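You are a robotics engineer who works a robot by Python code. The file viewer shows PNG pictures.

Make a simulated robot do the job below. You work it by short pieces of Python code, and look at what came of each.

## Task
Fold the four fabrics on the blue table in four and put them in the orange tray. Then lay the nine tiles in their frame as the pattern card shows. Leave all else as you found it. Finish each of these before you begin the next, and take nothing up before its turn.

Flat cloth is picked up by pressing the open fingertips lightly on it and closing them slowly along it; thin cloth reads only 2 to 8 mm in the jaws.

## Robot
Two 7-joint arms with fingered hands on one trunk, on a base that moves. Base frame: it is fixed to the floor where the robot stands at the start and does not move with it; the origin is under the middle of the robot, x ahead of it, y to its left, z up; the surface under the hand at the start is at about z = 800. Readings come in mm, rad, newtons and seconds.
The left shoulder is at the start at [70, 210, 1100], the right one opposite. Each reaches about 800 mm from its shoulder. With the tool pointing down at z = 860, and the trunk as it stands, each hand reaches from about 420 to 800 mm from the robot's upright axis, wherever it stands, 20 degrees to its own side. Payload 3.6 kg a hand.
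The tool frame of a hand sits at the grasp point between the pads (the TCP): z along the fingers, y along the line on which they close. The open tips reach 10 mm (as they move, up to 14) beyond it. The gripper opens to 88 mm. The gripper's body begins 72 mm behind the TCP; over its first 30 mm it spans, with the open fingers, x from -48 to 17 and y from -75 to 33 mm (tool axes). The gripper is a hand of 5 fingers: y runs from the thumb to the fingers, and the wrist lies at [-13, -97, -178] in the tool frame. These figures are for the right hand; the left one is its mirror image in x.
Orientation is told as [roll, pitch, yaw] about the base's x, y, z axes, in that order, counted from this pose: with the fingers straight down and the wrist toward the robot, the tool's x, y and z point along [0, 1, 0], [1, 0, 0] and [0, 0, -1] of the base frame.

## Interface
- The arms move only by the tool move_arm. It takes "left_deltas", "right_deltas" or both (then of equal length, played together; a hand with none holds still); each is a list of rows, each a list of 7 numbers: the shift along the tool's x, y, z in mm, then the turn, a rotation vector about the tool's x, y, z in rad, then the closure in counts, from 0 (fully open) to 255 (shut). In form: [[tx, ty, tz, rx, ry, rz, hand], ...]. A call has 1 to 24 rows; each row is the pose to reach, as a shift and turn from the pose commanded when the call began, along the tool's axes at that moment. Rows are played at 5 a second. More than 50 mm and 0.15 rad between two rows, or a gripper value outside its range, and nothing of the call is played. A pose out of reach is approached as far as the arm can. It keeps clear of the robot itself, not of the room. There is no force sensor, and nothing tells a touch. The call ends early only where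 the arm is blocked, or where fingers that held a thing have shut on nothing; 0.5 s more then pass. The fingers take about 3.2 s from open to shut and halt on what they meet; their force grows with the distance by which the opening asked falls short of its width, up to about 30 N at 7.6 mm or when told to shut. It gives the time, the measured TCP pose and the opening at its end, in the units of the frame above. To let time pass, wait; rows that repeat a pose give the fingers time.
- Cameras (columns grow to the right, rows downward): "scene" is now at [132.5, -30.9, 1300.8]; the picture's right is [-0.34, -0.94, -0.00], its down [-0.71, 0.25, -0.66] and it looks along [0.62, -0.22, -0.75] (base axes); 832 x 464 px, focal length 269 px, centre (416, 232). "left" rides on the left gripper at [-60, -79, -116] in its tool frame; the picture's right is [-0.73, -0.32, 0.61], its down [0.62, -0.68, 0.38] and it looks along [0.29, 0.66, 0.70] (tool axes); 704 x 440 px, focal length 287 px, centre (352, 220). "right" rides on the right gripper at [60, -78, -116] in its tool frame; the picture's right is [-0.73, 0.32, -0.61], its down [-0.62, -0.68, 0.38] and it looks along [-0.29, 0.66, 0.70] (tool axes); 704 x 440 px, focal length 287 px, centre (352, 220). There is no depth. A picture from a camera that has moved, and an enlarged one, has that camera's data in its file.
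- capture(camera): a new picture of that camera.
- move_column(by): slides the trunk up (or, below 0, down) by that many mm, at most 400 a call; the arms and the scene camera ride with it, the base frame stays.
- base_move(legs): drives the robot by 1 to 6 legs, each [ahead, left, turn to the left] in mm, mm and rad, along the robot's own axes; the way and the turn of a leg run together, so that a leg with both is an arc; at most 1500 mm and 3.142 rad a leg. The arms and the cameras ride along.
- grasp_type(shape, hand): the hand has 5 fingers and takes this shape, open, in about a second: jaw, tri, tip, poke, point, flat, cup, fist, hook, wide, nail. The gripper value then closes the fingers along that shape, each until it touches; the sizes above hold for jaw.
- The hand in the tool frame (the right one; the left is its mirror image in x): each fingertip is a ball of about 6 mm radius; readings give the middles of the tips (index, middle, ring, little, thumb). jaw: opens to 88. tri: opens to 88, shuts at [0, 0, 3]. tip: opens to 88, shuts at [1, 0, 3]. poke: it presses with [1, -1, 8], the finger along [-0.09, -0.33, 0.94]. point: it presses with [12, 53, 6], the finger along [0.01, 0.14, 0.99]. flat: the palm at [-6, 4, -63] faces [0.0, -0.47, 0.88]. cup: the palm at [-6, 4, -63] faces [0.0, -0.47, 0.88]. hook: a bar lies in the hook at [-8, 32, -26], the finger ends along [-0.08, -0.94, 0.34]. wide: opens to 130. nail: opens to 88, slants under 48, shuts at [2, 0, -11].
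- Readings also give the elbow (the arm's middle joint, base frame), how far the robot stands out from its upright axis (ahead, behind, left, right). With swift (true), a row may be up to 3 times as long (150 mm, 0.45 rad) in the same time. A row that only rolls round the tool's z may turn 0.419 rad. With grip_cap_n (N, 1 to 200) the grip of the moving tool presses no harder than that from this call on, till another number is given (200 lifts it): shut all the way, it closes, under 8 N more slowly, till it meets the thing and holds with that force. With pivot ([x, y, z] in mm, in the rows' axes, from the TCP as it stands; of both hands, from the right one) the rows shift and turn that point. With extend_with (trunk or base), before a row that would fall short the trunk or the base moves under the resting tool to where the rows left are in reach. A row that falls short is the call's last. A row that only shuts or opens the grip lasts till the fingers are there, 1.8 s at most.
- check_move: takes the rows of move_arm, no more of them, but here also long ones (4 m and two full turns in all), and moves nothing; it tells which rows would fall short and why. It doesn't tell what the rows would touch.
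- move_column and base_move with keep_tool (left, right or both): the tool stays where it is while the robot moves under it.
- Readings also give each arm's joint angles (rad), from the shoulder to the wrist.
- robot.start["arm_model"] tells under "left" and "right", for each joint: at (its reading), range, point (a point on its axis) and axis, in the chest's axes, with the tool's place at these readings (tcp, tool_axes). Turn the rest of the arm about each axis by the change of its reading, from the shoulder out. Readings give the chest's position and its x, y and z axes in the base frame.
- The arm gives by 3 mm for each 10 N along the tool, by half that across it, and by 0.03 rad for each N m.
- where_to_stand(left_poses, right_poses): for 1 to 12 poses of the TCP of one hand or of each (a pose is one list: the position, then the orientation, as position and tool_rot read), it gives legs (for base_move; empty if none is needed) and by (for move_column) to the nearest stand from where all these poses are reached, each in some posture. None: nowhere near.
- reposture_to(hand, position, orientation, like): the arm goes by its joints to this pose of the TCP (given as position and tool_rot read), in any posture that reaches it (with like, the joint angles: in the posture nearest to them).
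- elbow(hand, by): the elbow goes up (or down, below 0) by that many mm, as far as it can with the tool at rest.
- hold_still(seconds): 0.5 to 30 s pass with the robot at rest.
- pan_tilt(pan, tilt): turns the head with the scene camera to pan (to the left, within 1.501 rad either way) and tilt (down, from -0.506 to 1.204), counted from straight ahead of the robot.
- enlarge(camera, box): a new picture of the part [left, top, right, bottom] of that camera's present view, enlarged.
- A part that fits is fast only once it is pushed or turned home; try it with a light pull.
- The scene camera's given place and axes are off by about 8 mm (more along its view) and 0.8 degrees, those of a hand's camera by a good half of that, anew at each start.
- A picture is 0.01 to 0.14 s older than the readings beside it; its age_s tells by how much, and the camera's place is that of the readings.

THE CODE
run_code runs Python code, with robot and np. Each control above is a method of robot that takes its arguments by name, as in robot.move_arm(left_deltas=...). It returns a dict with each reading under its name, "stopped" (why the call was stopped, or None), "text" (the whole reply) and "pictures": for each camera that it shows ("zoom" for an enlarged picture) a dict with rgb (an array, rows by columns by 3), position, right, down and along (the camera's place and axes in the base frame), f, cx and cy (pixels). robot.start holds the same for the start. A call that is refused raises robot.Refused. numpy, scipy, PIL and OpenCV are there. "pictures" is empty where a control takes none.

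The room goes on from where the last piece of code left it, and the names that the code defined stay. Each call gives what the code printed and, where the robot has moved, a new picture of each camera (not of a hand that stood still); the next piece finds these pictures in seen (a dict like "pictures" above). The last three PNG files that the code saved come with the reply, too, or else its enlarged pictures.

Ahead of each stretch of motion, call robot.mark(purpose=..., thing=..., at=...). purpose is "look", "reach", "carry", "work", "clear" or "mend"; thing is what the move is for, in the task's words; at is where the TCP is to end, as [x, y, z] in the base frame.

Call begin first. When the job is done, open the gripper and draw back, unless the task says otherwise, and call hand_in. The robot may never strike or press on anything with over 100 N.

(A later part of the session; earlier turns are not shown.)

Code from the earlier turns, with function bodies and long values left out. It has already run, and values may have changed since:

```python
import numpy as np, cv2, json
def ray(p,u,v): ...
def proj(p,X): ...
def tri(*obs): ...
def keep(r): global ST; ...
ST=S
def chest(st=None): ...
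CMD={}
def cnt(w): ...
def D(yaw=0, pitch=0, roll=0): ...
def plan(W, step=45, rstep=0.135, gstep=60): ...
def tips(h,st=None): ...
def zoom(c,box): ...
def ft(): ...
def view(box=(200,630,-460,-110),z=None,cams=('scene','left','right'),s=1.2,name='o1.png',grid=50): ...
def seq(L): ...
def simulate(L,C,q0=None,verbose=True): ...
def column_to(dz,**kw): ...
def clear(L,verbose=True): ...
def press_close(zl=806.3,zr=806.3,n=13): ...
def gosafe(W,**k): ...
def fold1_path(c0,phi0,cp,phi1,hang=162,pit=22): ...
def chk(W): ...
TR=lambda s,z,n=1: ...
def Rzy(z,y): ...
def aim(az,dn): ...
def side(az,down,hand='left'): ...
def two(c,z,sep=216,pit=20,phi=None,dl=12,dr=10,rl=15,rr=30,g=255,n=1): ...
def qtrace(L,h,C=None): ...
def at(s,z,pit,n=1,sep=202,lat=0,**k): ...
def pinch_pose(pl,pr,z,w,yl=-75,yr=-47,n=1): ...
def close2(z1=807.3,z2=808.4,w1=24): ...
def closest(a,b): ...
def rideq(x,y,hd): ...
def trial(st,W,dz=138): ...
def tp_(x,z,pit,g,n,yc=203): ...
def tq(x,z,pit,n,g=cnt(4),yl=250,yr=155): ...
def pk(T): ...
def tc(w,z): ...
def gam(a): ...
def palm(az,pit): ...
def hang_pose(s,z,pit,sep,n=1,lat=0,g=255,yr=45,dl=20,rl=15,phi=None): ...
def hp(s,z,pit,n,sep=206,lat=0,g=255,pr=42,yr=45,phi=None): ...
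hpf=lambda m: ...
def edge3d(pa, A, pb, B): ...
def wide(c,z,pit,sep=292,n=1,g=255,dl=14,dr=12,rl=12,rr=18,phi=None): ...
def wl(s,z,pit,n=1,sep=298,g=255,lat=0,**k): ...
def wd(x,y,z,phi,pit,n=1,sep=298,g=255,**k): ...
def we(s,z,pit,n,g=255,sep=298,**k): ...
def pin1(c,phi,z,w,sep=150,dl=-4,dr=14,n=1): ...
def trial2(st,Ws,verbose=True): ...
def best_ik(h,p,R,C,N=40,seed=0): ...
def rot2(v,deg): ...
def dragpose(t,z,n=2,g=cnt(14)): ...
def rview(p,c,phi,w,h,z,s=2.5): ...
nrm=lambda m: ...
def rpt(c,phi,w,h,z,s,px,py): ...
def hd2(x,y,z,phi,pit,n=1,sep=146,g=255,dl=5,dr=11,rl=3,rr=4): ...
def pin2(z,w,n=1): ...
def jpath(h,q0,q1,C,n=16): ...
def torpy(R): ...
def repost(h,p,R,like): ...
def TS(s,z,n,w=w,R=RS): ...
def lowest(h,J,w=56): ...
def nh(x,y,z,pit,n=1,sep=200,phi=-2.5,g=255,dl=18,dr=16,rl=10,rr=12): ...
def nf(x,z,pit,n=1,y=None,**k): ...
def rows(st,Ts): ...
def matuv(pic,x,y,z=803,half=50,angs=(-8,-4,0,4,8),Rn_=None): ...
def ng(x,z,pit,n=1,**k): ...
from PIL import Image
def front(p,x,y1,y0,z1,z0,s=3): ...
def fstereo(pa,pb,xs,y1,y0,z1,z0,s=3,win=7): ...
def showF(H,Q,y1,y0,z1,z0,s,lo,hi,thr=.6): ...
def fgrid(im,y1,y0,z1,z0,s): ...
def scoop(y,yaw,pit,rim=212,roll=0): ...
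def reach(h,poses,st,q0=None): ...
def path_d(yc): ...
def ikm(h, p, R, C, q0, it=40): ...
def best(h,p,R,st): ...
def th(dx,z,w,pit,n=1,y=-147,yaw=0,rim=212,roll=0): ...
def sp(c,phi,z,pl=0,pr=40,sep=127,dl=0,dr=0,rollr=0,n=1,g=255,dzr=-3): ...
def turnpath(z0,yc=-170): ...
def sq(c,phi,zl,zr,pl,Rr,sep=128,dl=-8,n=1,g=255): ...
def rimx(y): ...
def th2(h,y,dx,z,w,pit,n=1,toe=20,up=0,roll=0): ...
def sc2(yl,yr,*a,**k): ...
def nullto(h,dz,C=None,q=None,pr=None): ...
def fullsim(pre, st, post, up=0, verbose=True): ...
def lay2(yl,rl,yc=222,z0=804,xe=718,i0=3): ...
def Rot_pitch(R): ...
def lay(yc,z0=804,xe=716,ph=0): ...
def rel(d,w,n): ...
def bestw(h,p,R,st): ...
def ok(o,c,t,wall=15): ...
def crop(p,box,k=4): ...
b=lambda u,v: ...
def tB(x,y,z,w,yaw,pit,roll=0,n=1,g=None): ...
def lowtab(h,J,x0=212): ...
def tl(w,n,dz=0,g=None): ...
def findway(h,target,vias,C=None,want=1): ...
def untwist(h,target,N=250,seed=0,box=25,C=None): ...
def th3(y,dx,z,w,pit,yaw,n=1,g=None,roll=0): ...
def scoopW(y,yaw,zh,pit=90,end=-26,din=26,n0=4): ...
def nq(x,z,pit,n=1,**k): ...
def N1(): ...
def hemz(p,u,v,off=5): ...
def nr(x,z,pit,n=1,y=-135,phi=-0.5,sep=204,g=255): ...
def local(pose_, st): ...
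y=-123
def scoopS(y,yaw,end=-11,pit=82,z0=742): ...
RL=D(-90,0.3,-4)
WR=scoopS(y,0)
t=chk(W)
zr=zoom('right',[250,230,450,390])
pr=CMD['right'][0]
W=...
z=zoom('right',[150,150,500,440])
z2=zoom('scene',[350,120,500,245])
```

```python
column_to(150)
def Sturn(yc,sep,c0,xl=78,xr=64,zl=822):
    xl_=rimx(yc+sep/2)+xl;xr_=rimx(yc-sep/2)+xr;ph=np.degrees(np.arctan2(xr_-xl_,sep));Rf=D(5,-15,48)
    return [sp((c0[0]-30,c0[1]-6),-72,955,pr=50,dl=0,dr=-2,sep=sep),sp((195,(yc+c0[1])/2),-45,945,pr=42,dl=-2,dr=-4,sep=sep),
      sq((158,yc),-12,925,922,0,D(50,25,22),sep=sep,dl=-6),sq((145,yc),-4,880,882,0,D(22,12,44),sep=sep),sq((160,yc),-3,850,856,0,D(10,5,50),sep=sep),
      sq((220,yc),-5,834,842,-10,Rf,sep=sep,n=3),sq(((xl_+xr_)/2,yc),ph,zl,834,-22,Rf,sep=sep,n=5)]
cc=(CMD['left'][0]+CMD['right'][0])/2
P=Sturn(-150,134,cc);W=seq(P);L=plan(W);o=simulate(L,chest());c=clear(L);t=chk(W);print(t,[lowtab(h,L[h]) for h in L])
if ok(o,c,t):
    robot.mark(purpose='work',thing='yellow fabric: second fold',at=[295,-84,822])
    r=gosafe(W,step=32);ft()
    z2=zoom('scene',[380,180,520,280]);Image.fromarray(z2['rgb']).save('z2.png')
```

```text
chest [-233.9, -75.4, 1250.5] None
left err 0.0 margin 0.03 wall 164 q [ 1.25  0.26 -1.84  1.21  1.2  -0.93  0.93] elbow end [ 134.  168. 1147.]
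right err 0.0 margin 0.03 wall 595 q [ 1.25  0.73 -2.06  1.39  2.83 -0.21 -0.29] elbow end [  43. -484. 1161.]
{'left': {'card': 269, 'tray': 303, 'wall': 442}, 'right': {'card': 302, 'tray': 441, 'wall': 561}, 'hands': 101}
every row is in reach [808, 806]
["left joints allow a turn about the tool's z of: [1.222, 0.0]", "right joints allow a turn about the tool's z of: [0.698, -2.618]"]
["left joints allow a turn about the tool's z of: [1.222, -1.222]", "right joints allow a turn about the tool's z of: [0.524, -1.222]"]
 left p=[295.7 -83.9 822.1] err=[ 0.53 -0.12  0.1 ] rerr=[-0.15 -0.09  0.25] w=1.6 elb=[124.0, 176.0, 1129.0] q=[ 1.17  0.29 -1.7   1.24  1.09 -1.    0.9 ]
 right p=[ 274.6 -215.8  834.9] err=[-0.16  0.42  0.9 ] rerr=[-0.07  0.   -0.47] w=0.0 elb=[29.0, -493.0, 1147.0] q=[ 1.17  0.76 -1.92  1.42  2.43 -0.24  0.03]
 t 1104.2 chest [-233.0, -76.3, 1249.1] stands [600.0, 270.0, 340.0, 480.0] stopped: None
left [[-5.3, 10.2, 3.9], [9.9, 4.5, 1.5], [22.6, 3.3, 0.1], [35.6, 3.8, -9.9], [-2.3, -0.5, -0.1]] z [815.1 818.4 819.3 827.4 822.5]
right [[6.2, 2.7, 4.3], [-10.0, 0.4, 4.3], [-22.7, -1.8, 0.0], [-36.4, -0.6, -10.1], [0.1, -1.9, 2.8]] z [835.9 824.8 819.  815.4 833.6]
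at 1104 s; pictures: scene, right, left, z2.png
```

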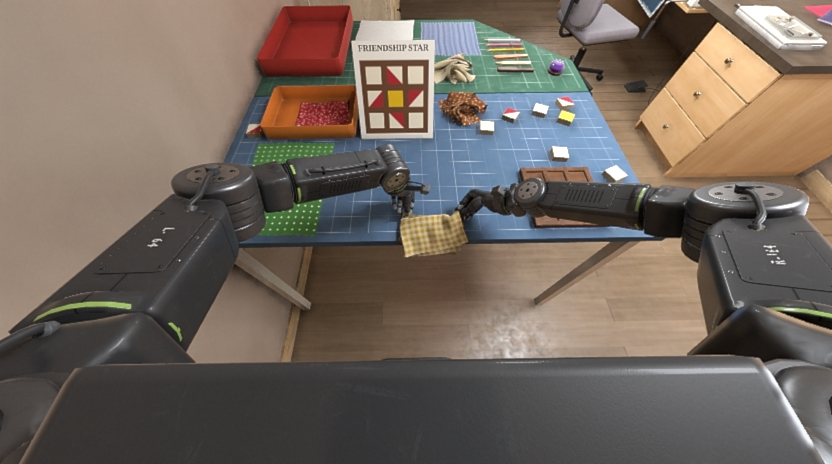

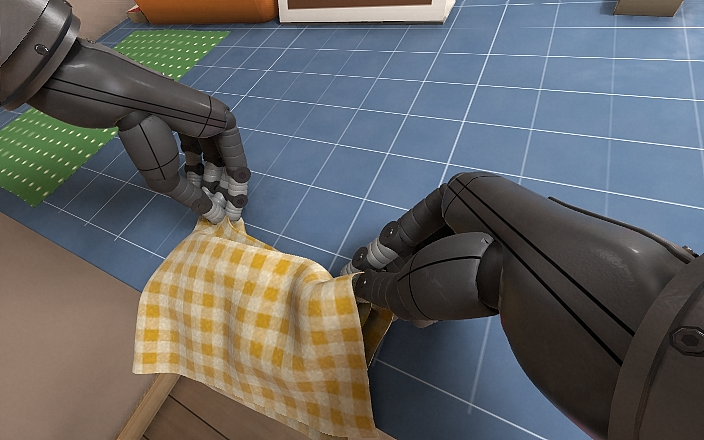

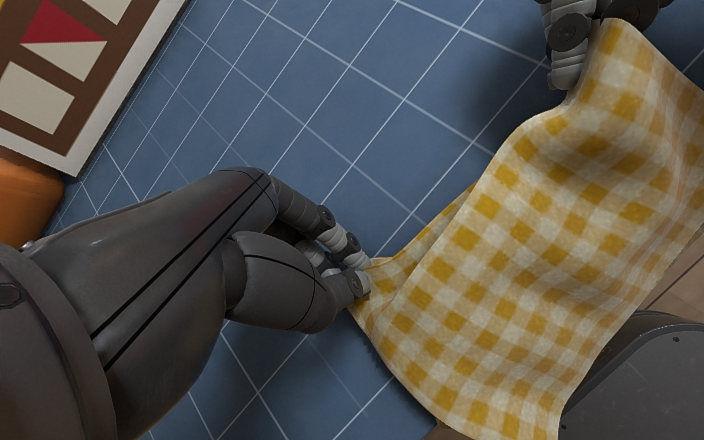

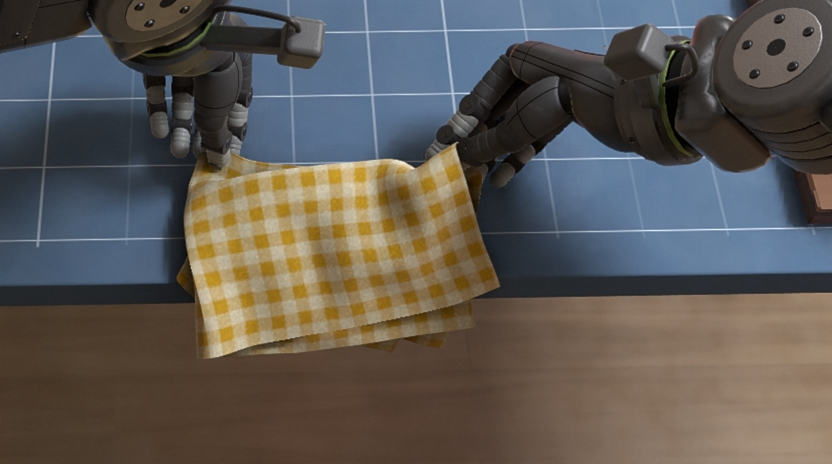

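```python
z1=zoom('scene',[392,205,442,265]);Image.fromarray(gam(z1['rgb'])).save('z1.png')
z2=zoom('right',[110,180,330,400]);Image.fromarray(z2['rgb']).save('z2.png')
z3=zoom('left',[330,170,600,440]);Image.fromarray(gam(z3['rgb'])).save('z3.png')
```

```text
at 1104 s; pictures: z1.png, z2.png, z3.png
```

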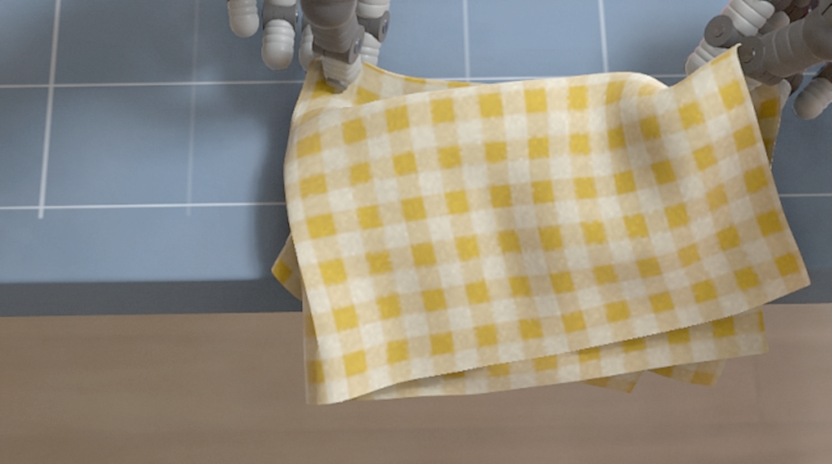

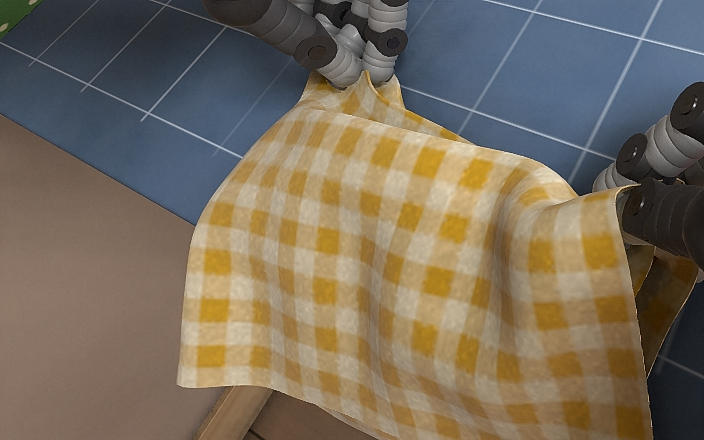

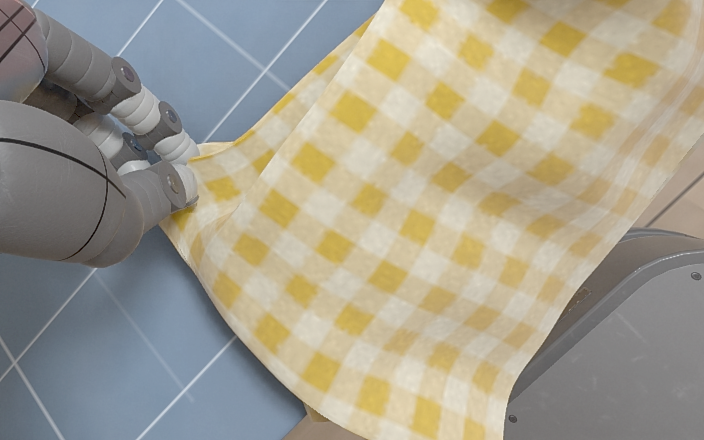

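```python
robot.mark(purpose='mend',thing='yellow fabric: second fold',at=[120,-84,900])
P=[sq((250,-150),-6,880,884,-12,D(8,-5,48),sep=134),sq((190,-150),-4,925,925,-2,D(15,8,46),sep=134),sq((125,-150),-3,905,905,4,D(22,14,44),sep=134)]
W=seq(P);L=plan(W);o=simulate(L,chest());c=clear(L);t=chk(W);print(t)
if ok(o,c,t):
    r=gosafe(W,step=32)
    z2=zoom('scene',[380,200,500,310]);Image.fromarray(gam(z2['rgb'])).save('z2.png')
```

```text
left err 0.0 margin 0.03 wall 184 q [ 1.6   0.25 -2.31  2.28  0.39 -1.38  2.31] elbow end [ 152.  169. 1239.]
right err 0.0 margin 0.45 wall 794 q [ 0.38  1.2  -1.13  2.06  2.29 -0.17 -0.66] elbow end [-130. -568. 1129.]
{'left': {'card': 298, 'tray': 328, 'wall': 481}, 'right': {'card': 325, 'tray': 454, 'wall': 695}, 'hands': 105}
every row is in reach
["left joints allow a turn about the tool's z of: [5.411, 0.0]", "right joints allow a turn about the tool's z of: [0.0, -2.618]"]
 left p=[128.5 -82.6 904.9] err=[-0.01  0.49 -0.1 ] rerr=[-0.19 -0.17 -0.1 ] w=1.6 elb=[145.0, 188.0, 1218.0] q=[ 1.52  0.31 -2.24  2.29  0.36 -1.42  2.22]
 right p=[ 121.4 -216.4  906.2] err=[-0.09  0.51  1.2 ] rerr=[ 0.21 -0.16 -0.19] w=0.0 elb=[-130.0, -569.0, 1132.0] q=[ 0.41  1.21 -1.16  2.07  2.28 -0.16 -0.65]
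 t 1106.8 chest [-234.2, -76.0, 1250.3] stands [440.0, 270.0, 360.0, 560.0] stopped: None
at 1107 s; pictures: scene, right, left, z2.png
```

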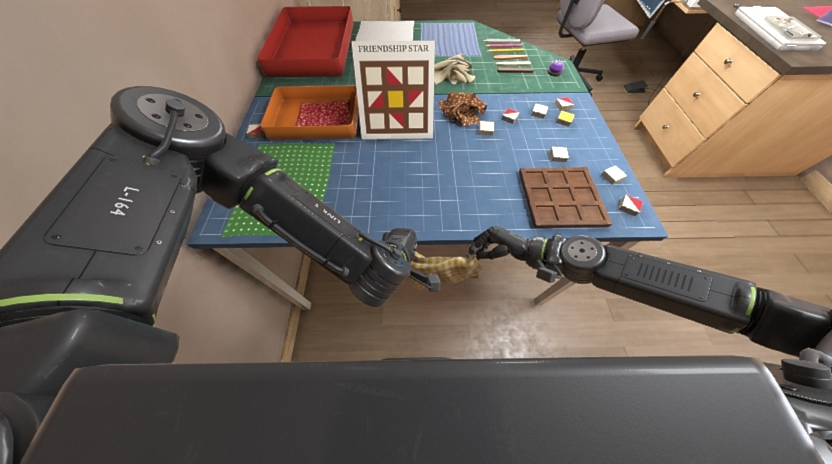

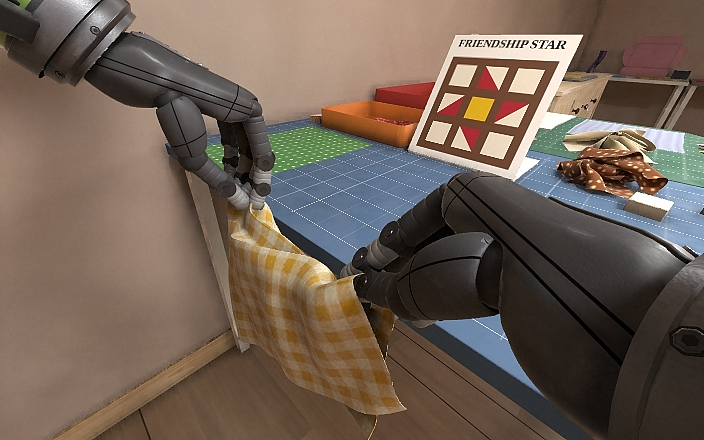

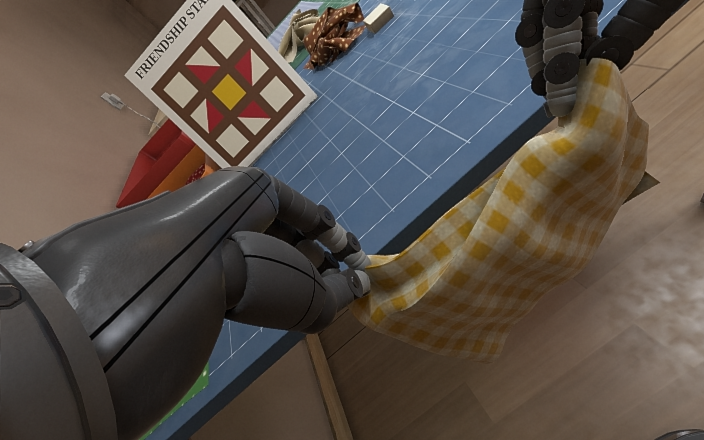

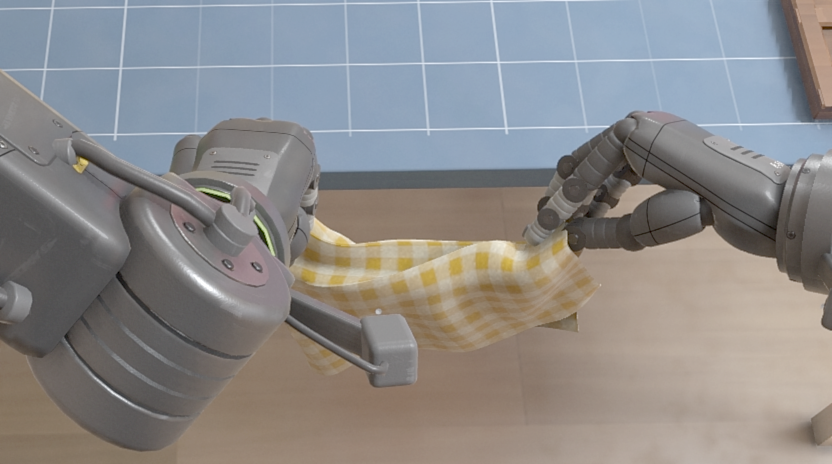

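```python
Rf=D(5,-15,48);sep=141
P=[sq((125,-150),-3,860,864,4,D(16,10,48),sep=sep,n=3),sq((150,-150),-3,832,838,0,D(10,3,50),sep=sep,n=2),sq((215,-150),-4,828,838,-10,Rf,sep=sep,n=4),sq((283,-150),-7,820,833,-22,Rf,sep=sep,n=5)]
W=seq(P);L=plan(W);o=simulate(L,chest());c=clear(L);t=chk(W);print(t,[lowtab(h,L[h]) for h in L])
if ok(o,c,t):
    r=gosafe(W,step=32);ft()
    z1=zoom('scene',[388,200,482,268]);Image.fromarray(gam(z1['rgb'])).save('z1.png')
```

```text
left err 0.0 margin 0.03 wall 255 q [ 1.54  0.09 -2.4   1.24  1.59 -0.58  1.08] elbow end [ 152.  125. 1220.]
right err 0.0 margin 0.30 wall 794 q [ 1.19  0.75 -1.95  1.39  2.56 -0.24 -0.08] elbow end [  33. -490. 1150.]
{'left': {'card': 273, 'tray': 304, 'wall': 478}, 'right': {'card': 303, 'tray': 444, 'wall': 698}, 'hands': 108}
every row is in reach [806, 805]
["left joints allow a turn about the tool's z of: [1.222, -1.222]", "right joints allow a turn about the tool's z of: [0.524, -1.047]"]
 left p=[291.4 -81.1 820.4] err=[-0.19 -1.07  0.4 ] rerr=[-0.16 -0.54  0.13] w=1.6 elb=[144.0, 158.0, 1185.0] q=[ 1.41  0.22 -2.11  1.26  1.35 -0.76  1.07]
 right p=[ 274.9 -218.9  834.8] err=[0.49 1.07 1.8 ] rerr=[-0.07  0.   -0.47] w=0.0 elb=[27.0, -494.0, 1146.0] q=[ 1.16  0.77 -1.9   1.41  2.43 -0.25  0.02]
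 t 1111.2 chest [-233.3, -76.3, 1249.9] stands [590.0, 270.0, 330.0, 480.0] stopped: None
left [[-5.3, 10.2, 3.9], [9.9, 4.5, 1.5], [22.6, 3.3, 0.1], [35.6, 3.8, -9.9], [-2.3, -0.5, -0.1]] z [813.4 816.6 817.4 825.5 820.8]
right [[6.3, 3.6, 3.6], [-10.2, 1.2, 3.3], [-22.7, -1.8, 0.0], [-36.4, -0.6, -10.1], [-0.1, -1.0, 1.9]] z [836.1 825.  818.9 815.3 833.8]
at 1111 s; pictures: scene, right, left, z1.png
```

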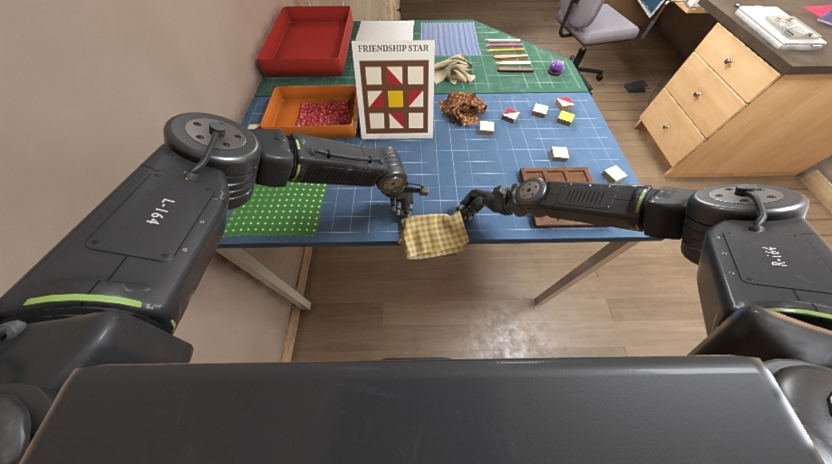

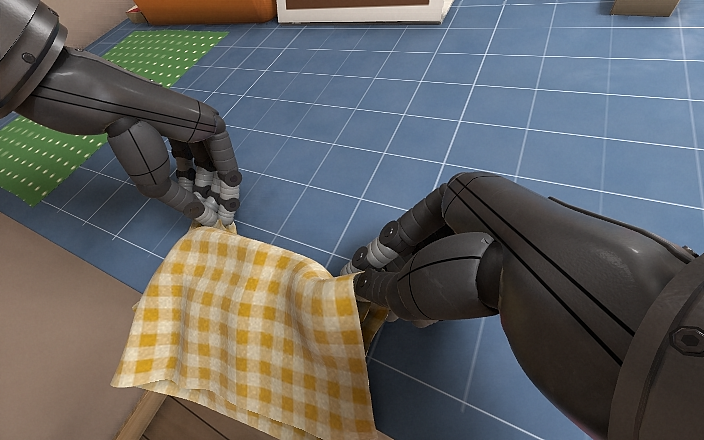

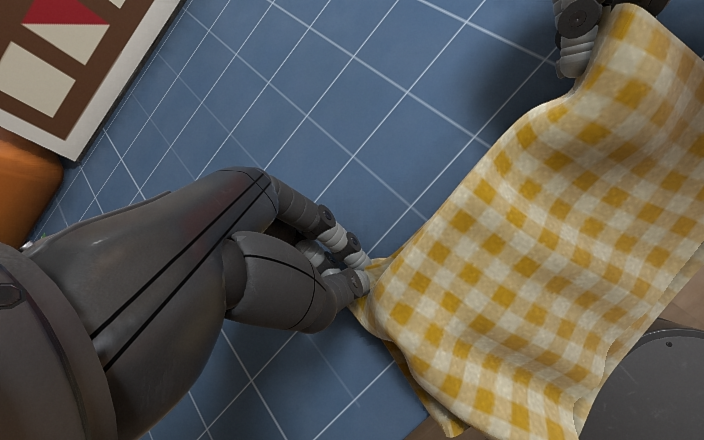

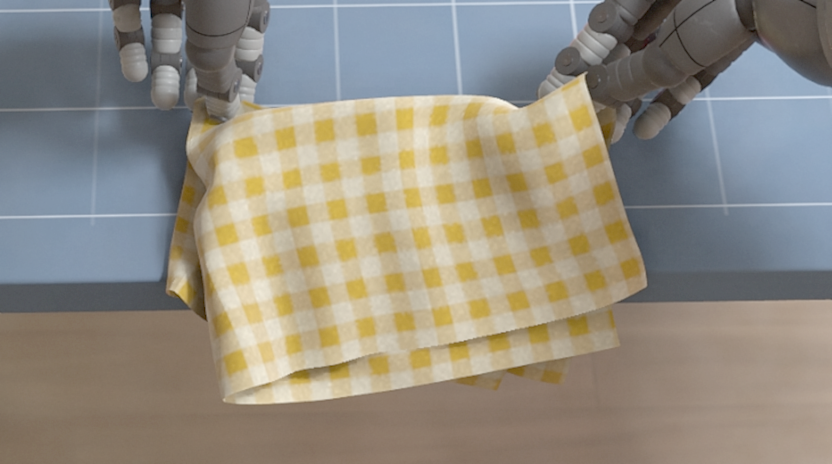

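```python
robot.mark(purpose='clear',thing='yellow fabric',at=[230,-300,880])
pl=CMD['left'];pr=CMD['right'][0]
W={'right':[(pr+[-3,-1,-2],D(5,-15,42),cnt(22),5),(pr+[-12,-36,-2],None,cnt(22),3),(pr+[-22,-80,8],None,cnt(26),2)]}
print(chk(W),lowest('right',plan(W)['right'],22))
r=gosafe(W,quiet=True)
pr=CMD['right'][0]
W={'left':[(pl[0],pl[1],cnt(24),4),(pl[0]+[6,3,30],D(-8,-18,-4),cnt(30),2),(pl[0]+[-8,12,70],D(-10,-5,-4),cnt(50),2)],
   'right':[(pr+[-12,0,18],D(8,-8,40),cnt(34),4),(pr+[-32,0,33],D(10,0,36),cnt(42),2),(pr+[-52,0,48],D(12,10,30),cnt(55),2)]}
r=gosafe(W)
z1=zoom('scene',[388,200,482,268]);Image.fromarray(gam(z1['rgb'])).save('z1.png')
```

```text
every row is in reach 802.4636270664267
["right joints allow a turn about the tool's z of: [0.349, -1.222]"]
["left joints allow a turn about the tool's z of: [0.698, -1.745]", "right joints allow a turn about the tool's z of: [0.0, 0.0]"]
 left p=[283.9 -68.1 890. ] err=[ 0.31 -0.07  0.  ] rerr=[-0.2  -0.31 -0.19] w=47.8 elb=[142.0, 209.0, 1236.0] q=[ 1.58  0.39 -2.15  1.74  0.77 -0.87  1.71]
 right p=[ 201.2 -300.6  890. ] err=[ 0.79 -0.63  1.  ] rerr=[ 0.03 -0.06 -0.22] w=53.4 elb=[-53.0, -569.0, 1221.0] q=[ 1.51  1.16 -2.33  1.95  2.11  0.17 -0.19]
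 t 1116.4 chest [-233.3, -76.7, 1248.7] stands [580.0, 270.0, 380.0, 560.0] stopped: None
at 1116 s; pictures: scene, right, left, z1.png
```

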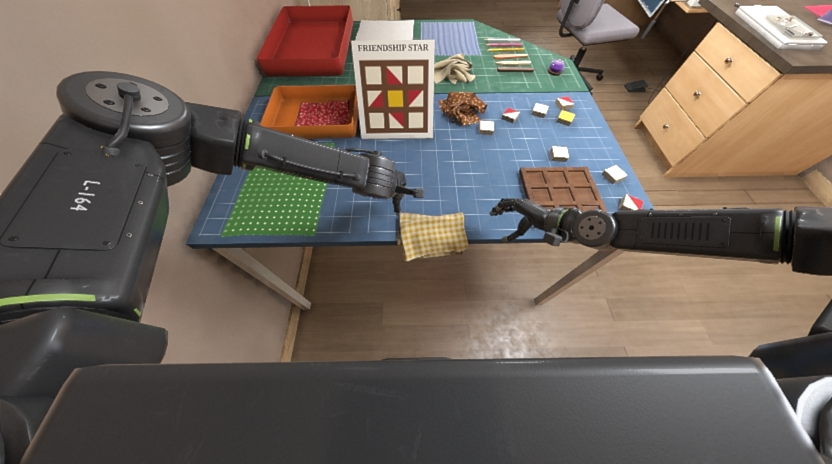

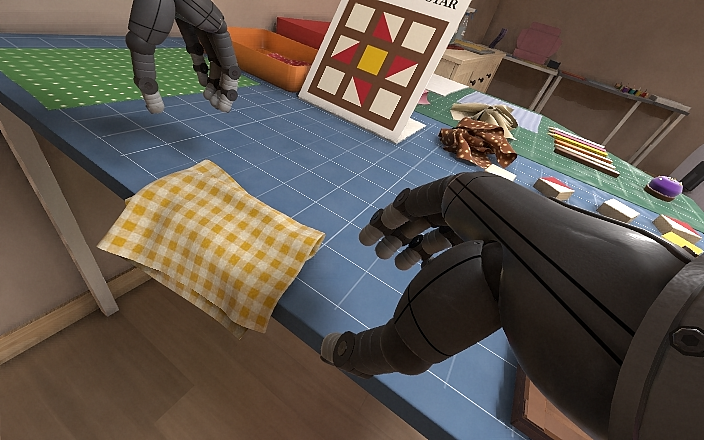

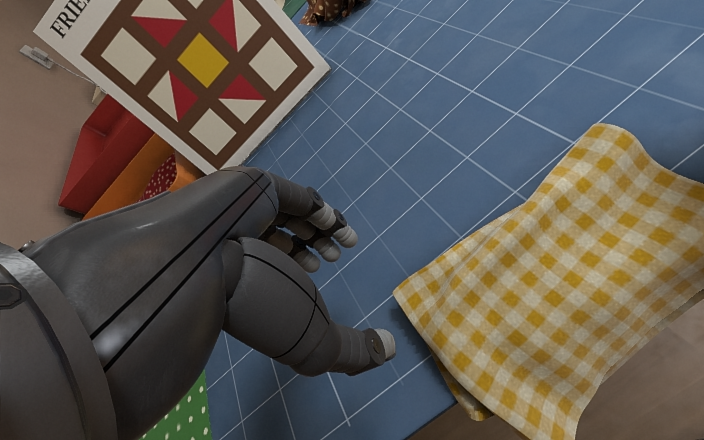

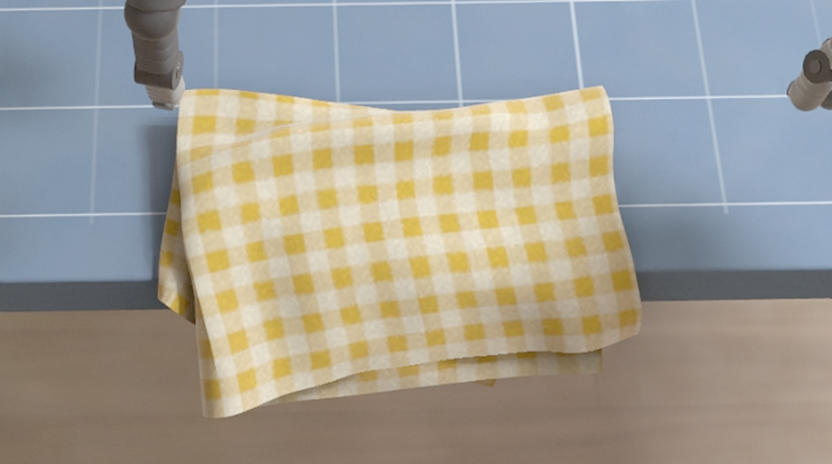

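```python
V=view((130,400,-330,20),z=805,s=1.6,name='o1.png')
Image.fromarray(robot.capture(camera='scene')['pictures']['scene']['rgb']).resize((1664,928),Image.LANCZOS).save('s.png')
Image.fromarray(np.hstack([V['left']['rgb'],V['right']['rgb']])).save('h.png')
print(ST['robot x, y, heading'],ST['chest position'],CMD['left'][0],CMD['right'][0])
```

```text
[-239.9, -76.5, -0.056] [-233.3, -76.7, 1248.7] [283.59 -68.03 890.  ] [ 200.41 -299.97  889.  ]
at 1116 s; pictures: o1.png, s.png, h.png
```

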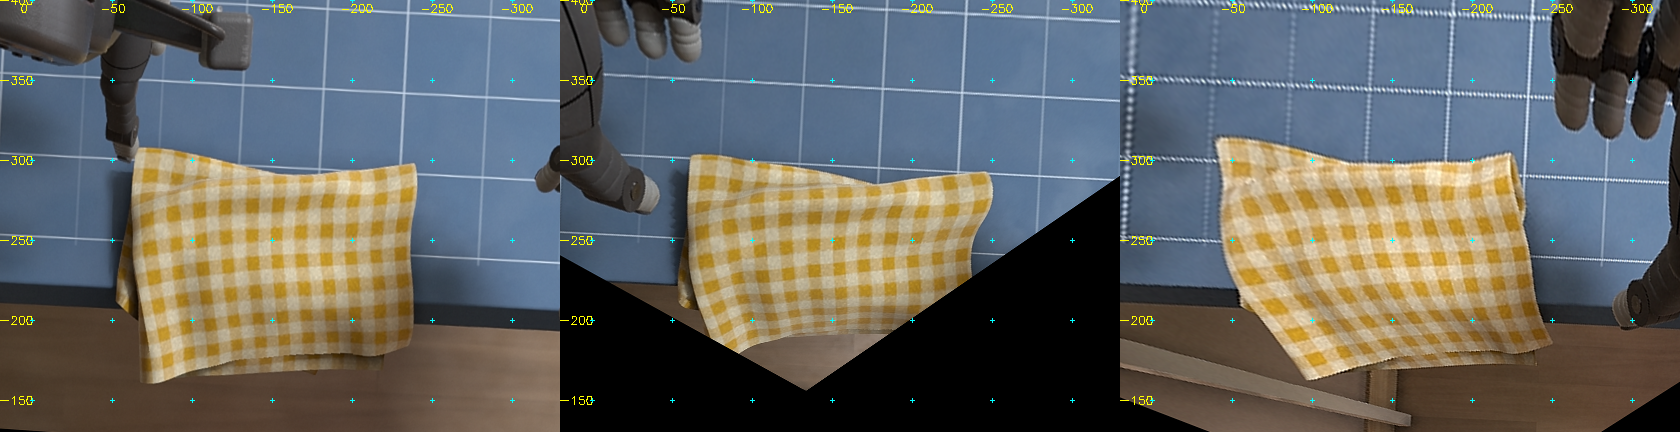

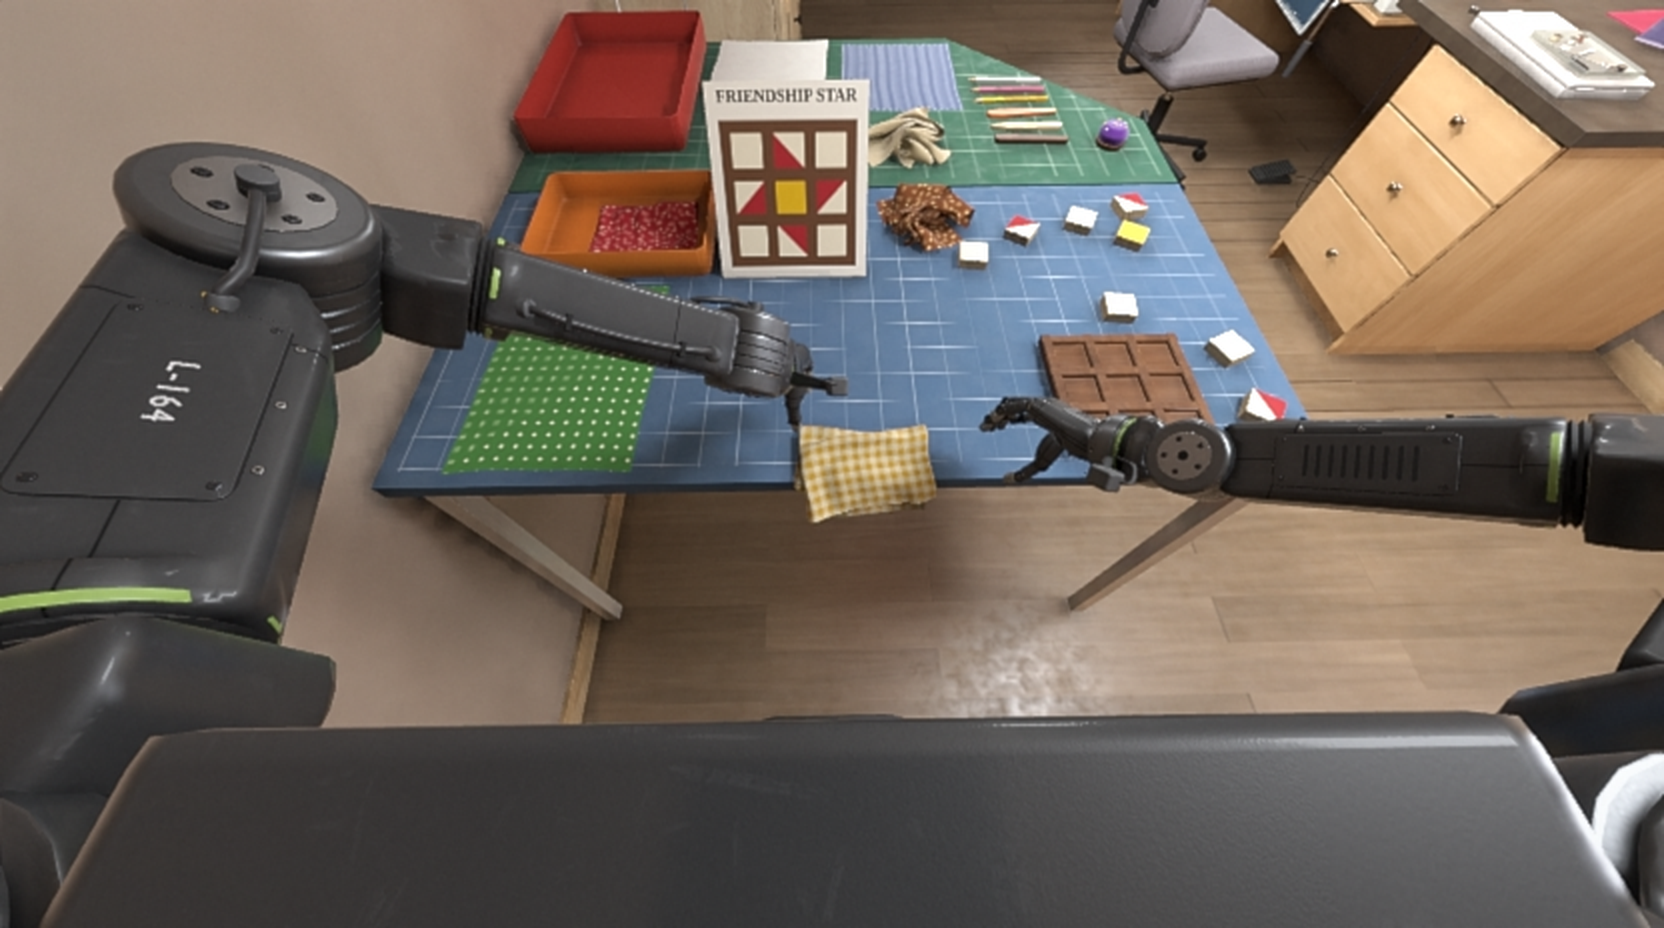

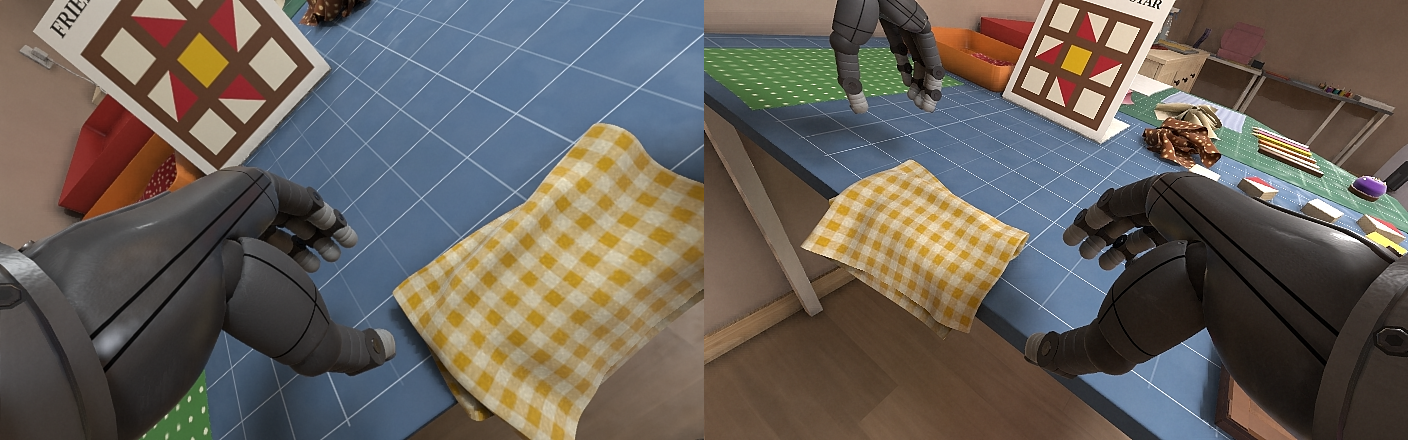

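```python
yl,yr=-92,-200
S0=sc2(yl,yr,-75,745,70,85,up=90)
print(S0['left'][0],S0['right'][0])
g=cnt(60)
Wa=[{'left':([240,-55,900],D(-45,15,-20),g),'right':([185,-280,890],D(14,32,22),g)},
    {'left':([185,-65,895],D(-45,55,-20),g),'right':([165,-245,885],D(16,60,10),g)},S0]
W=seq(Wa);L=plan(W);o=simulate(L,chest());c=clear(L);print(chk(W),len(L['left']))
for h in L: print(h,lowtab(h,L[h],150))
```

```text
[142.38 -92.23 876.11] [ 137.05 -199.83  876.11]
left err 0.0 margin 0.23 wall 93 q [-0.4  -0.17 -0.22  1.42 -0.35  1.07  0.08] elbow end [-249.   77.  961.]
right err 0.0 margin 0.03 wall 702 q [ 0.09  0.64 -1.26  1.51  0.97  1.38 -0.6 ] elbow end [-153. -452.  989.]
{'left': {'card': 304, 'tray': 324, 'wall': 322}, 'right': {'card': 396, 'tray': 535, 'wall': 658}, 'hands': 39}
every row is in reach 19
left 830
right 835
at 1116 s; pictures: scene
```

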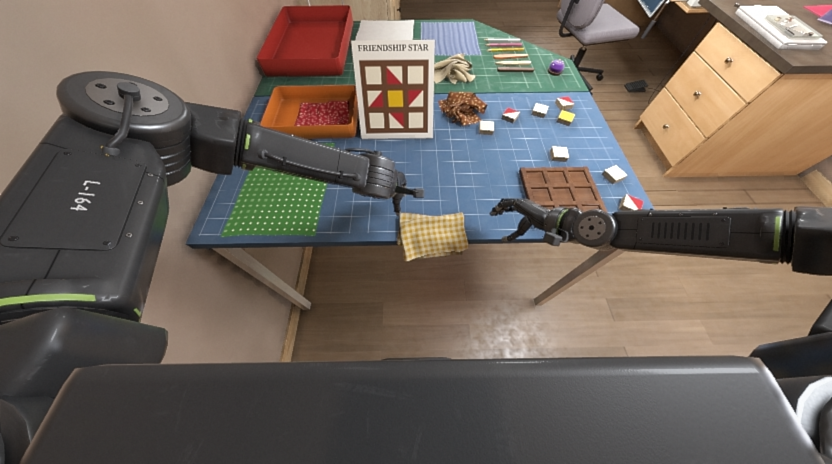

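```python
robot.mark(purpose='reach',thing='yellow fabric',at=[140,-146,780])
r=gosafe(W)
if r:
    r=keep(robot.elbow(hand='right',by=-50));print(r['right_joint angles'],r['left_joint angles'])
    column_to(55)
    print(CMD['left'][0],CMD['right'][0],tips('left')[4],tips('right')[4])
```

```text
["left joints allow a turn about the tool's z of: [1.745, -0.175]", "right joints allow a turn about the tool's z of: [2.967, -4.712]"]
 left p=[142.6 -91.8 877. ] err=[0.22 0.43 0.89] rerr=[-0.09 -0.1  -0.26] w=70.5 elb=[-242.0, 104.0, 956.0] q=[-0.37 -0.07 -0.34  1.41 -0.16  1.04 -0.04]
 right p=[ 137.  -200.1  877.1] err=[-0.05 -0.27  0.99] rerr=[-0.2   0.3   0.03] w=68.6 elb=[-146.0, -454.0, 992.0] q=[ 0.13  0.65 -1.32  1.5   1.01  1.41 -0.61]
 t 1120.9 chest [-236.0, -76.1, 1250.2] stands [400.0, 270.0, 270.0, 450.0] stopped: None
[-0.264, 0.422, -0.651, 1.508, 0.463, 1.122, -0.286] [-0.368, -0.072, -0.34, 1.407, -0.162, 1.047, -0.044]
chest [-236.7, -75.9, 1154.5] None
[142.  -92.  781.6] [ 135.9 -199.9  782.5] [141.23 -91.85 739.02] [ 133.84 -199.97  740.72]
at 1124 s; pictures: scene, right, left
```

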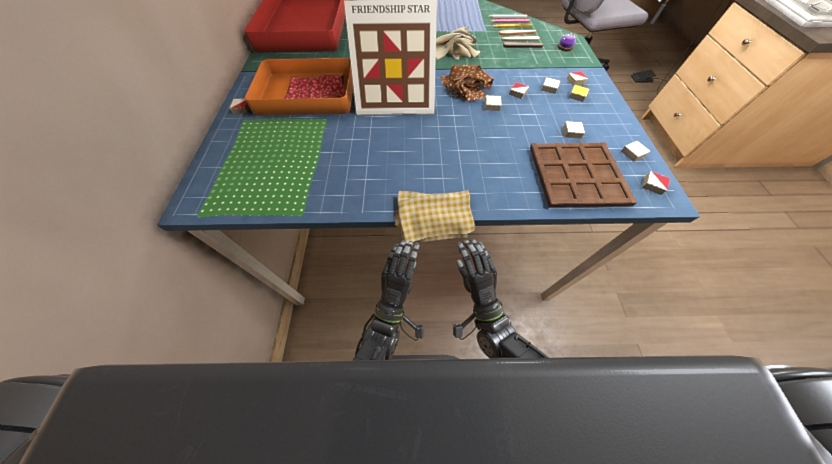

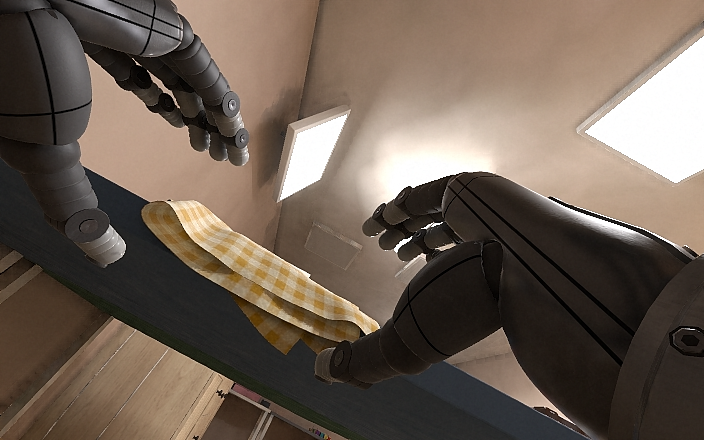

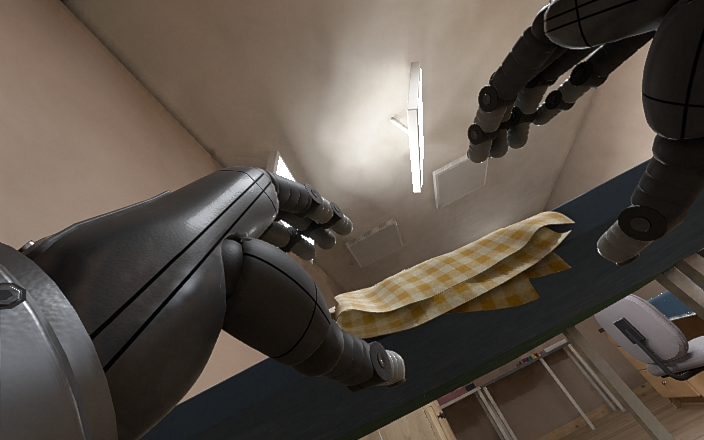

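```python
PL=zoom('left',[320,170,600,345]);PR=zoom('right',[125,185,405,360])
Image.fromarray(gam(PL['rgb'])).resize((1408,880),Image.LANCZOS).save('a.png')
Image.fromarray(gam(PR['rgb'])).resize((1408,880),Image.LANCZOS).save('b.png')
print(PL['rgb'].shape,PR['rgb'].shape)
ims=[fgrid(gam(front(p,195,-30,-270,830,720,4)),-30,-270,830,720,4) for p in (PL,PR)]
Image.fromarray(np.vstack(ims)).save('c.png')
```

```text
(440, 704, 3) (440, 704, 3)
at 1124 s; pictures: a.png, b.png, c.png
```

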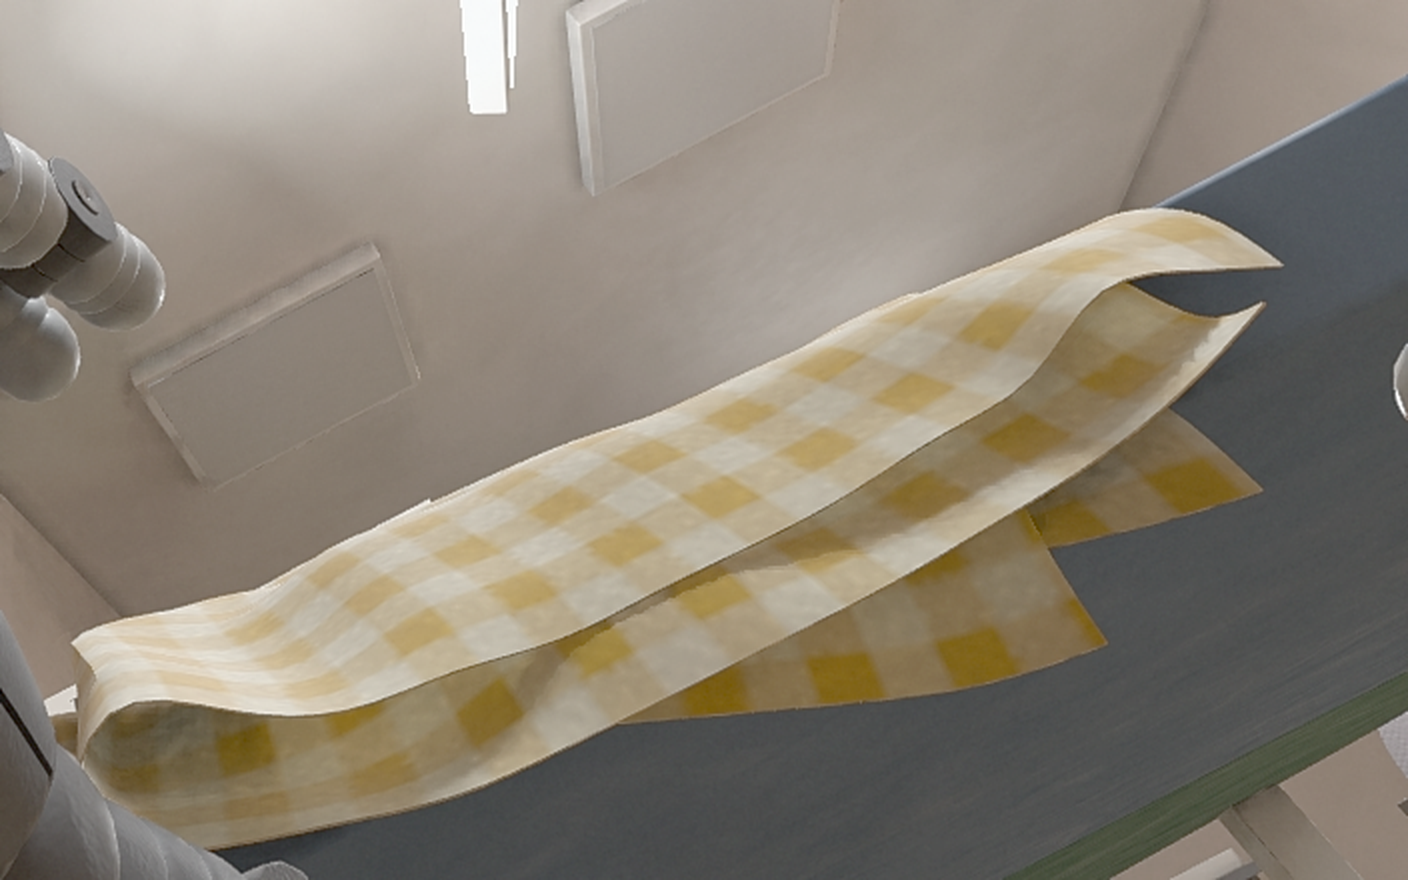

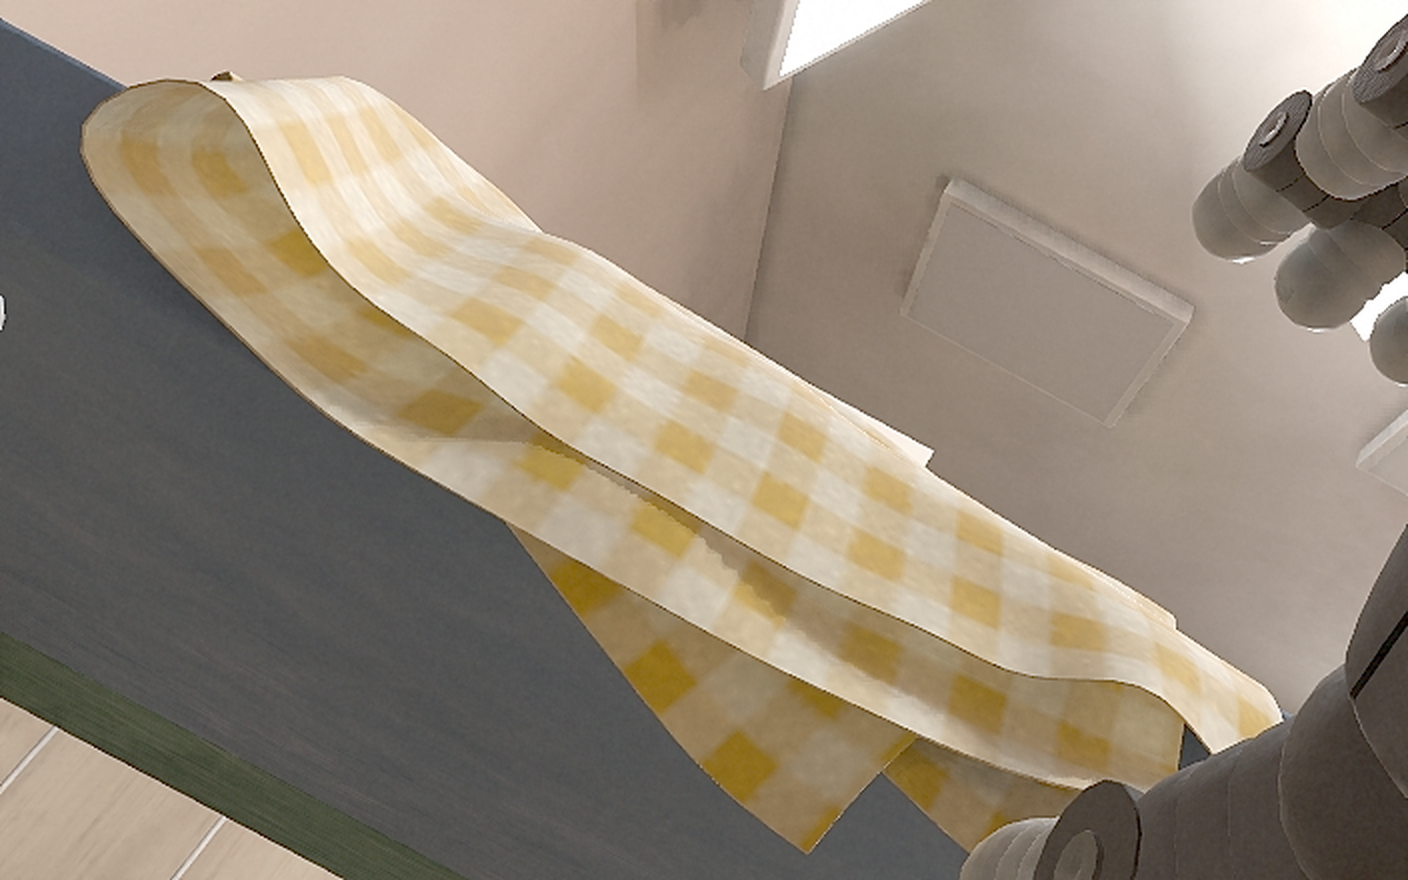

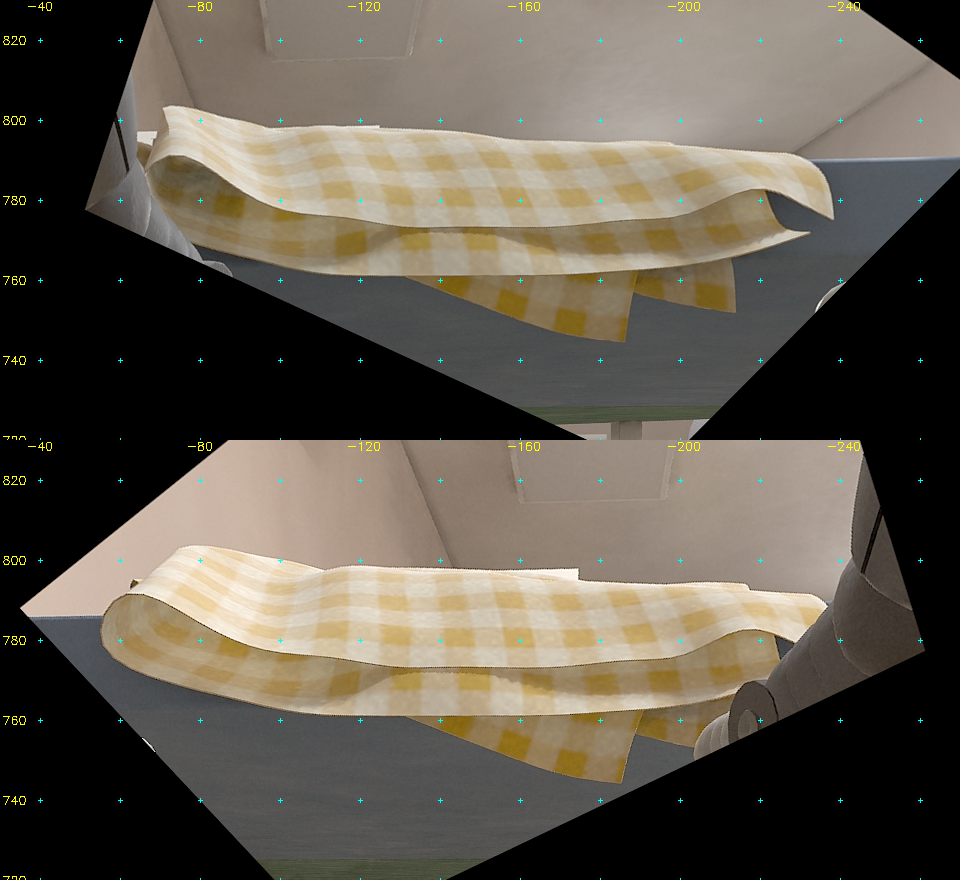

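```python
print(tri((PL,553,322.5),(PR,403.5,426.5)))
PS=zoom('scene',[380,180,500,247])
Image.fromarray(gam(PS['rgb'])).resize((1664,928),Image.LANCZOS).save('a.png');print(PS['rgb'].shape)
for nm,(u,v) in dict(B=(631,245),To=(641.5,132.5),Ti=(632.5,151)).items():
    o,d=ray(PL,u,v);print(nm,[(o+d*(x-o[0])/d[0]).round() for x in (185,195,205)],[ (2*proj(PS,o+d*(x-o[0])/d[0])).round() for x in (185,195,205)])
```

```text
(array([ 192.83, -184.96,  744.01]), [0.1, 0.1])
(464, 832, 3)
B [array([ 185., -208.,  750.]), array([ 195., -214.,  752.]), array([ 205., -220.,  754.])] [array([1098.,  853.]), array([1124.,  797.]), array([1149.,  742.])]
To [array([ 185., -231.,  772.]), array([ 195., -238.,  775.]), array([ 205., -246.,  778.])] [array([1248.,  786.]), array([1282.,  725.]), array([1316.,  665.])]
Ti [array([ 185., -226.,  769.]), array([ 195., -233.,  772.]), array([ 205., -240.,  775.])] [array([1215.,  797.]), array([1247.,  736.]), array([1279.,  677.])]
at 1124 s; pictures: a.png
```

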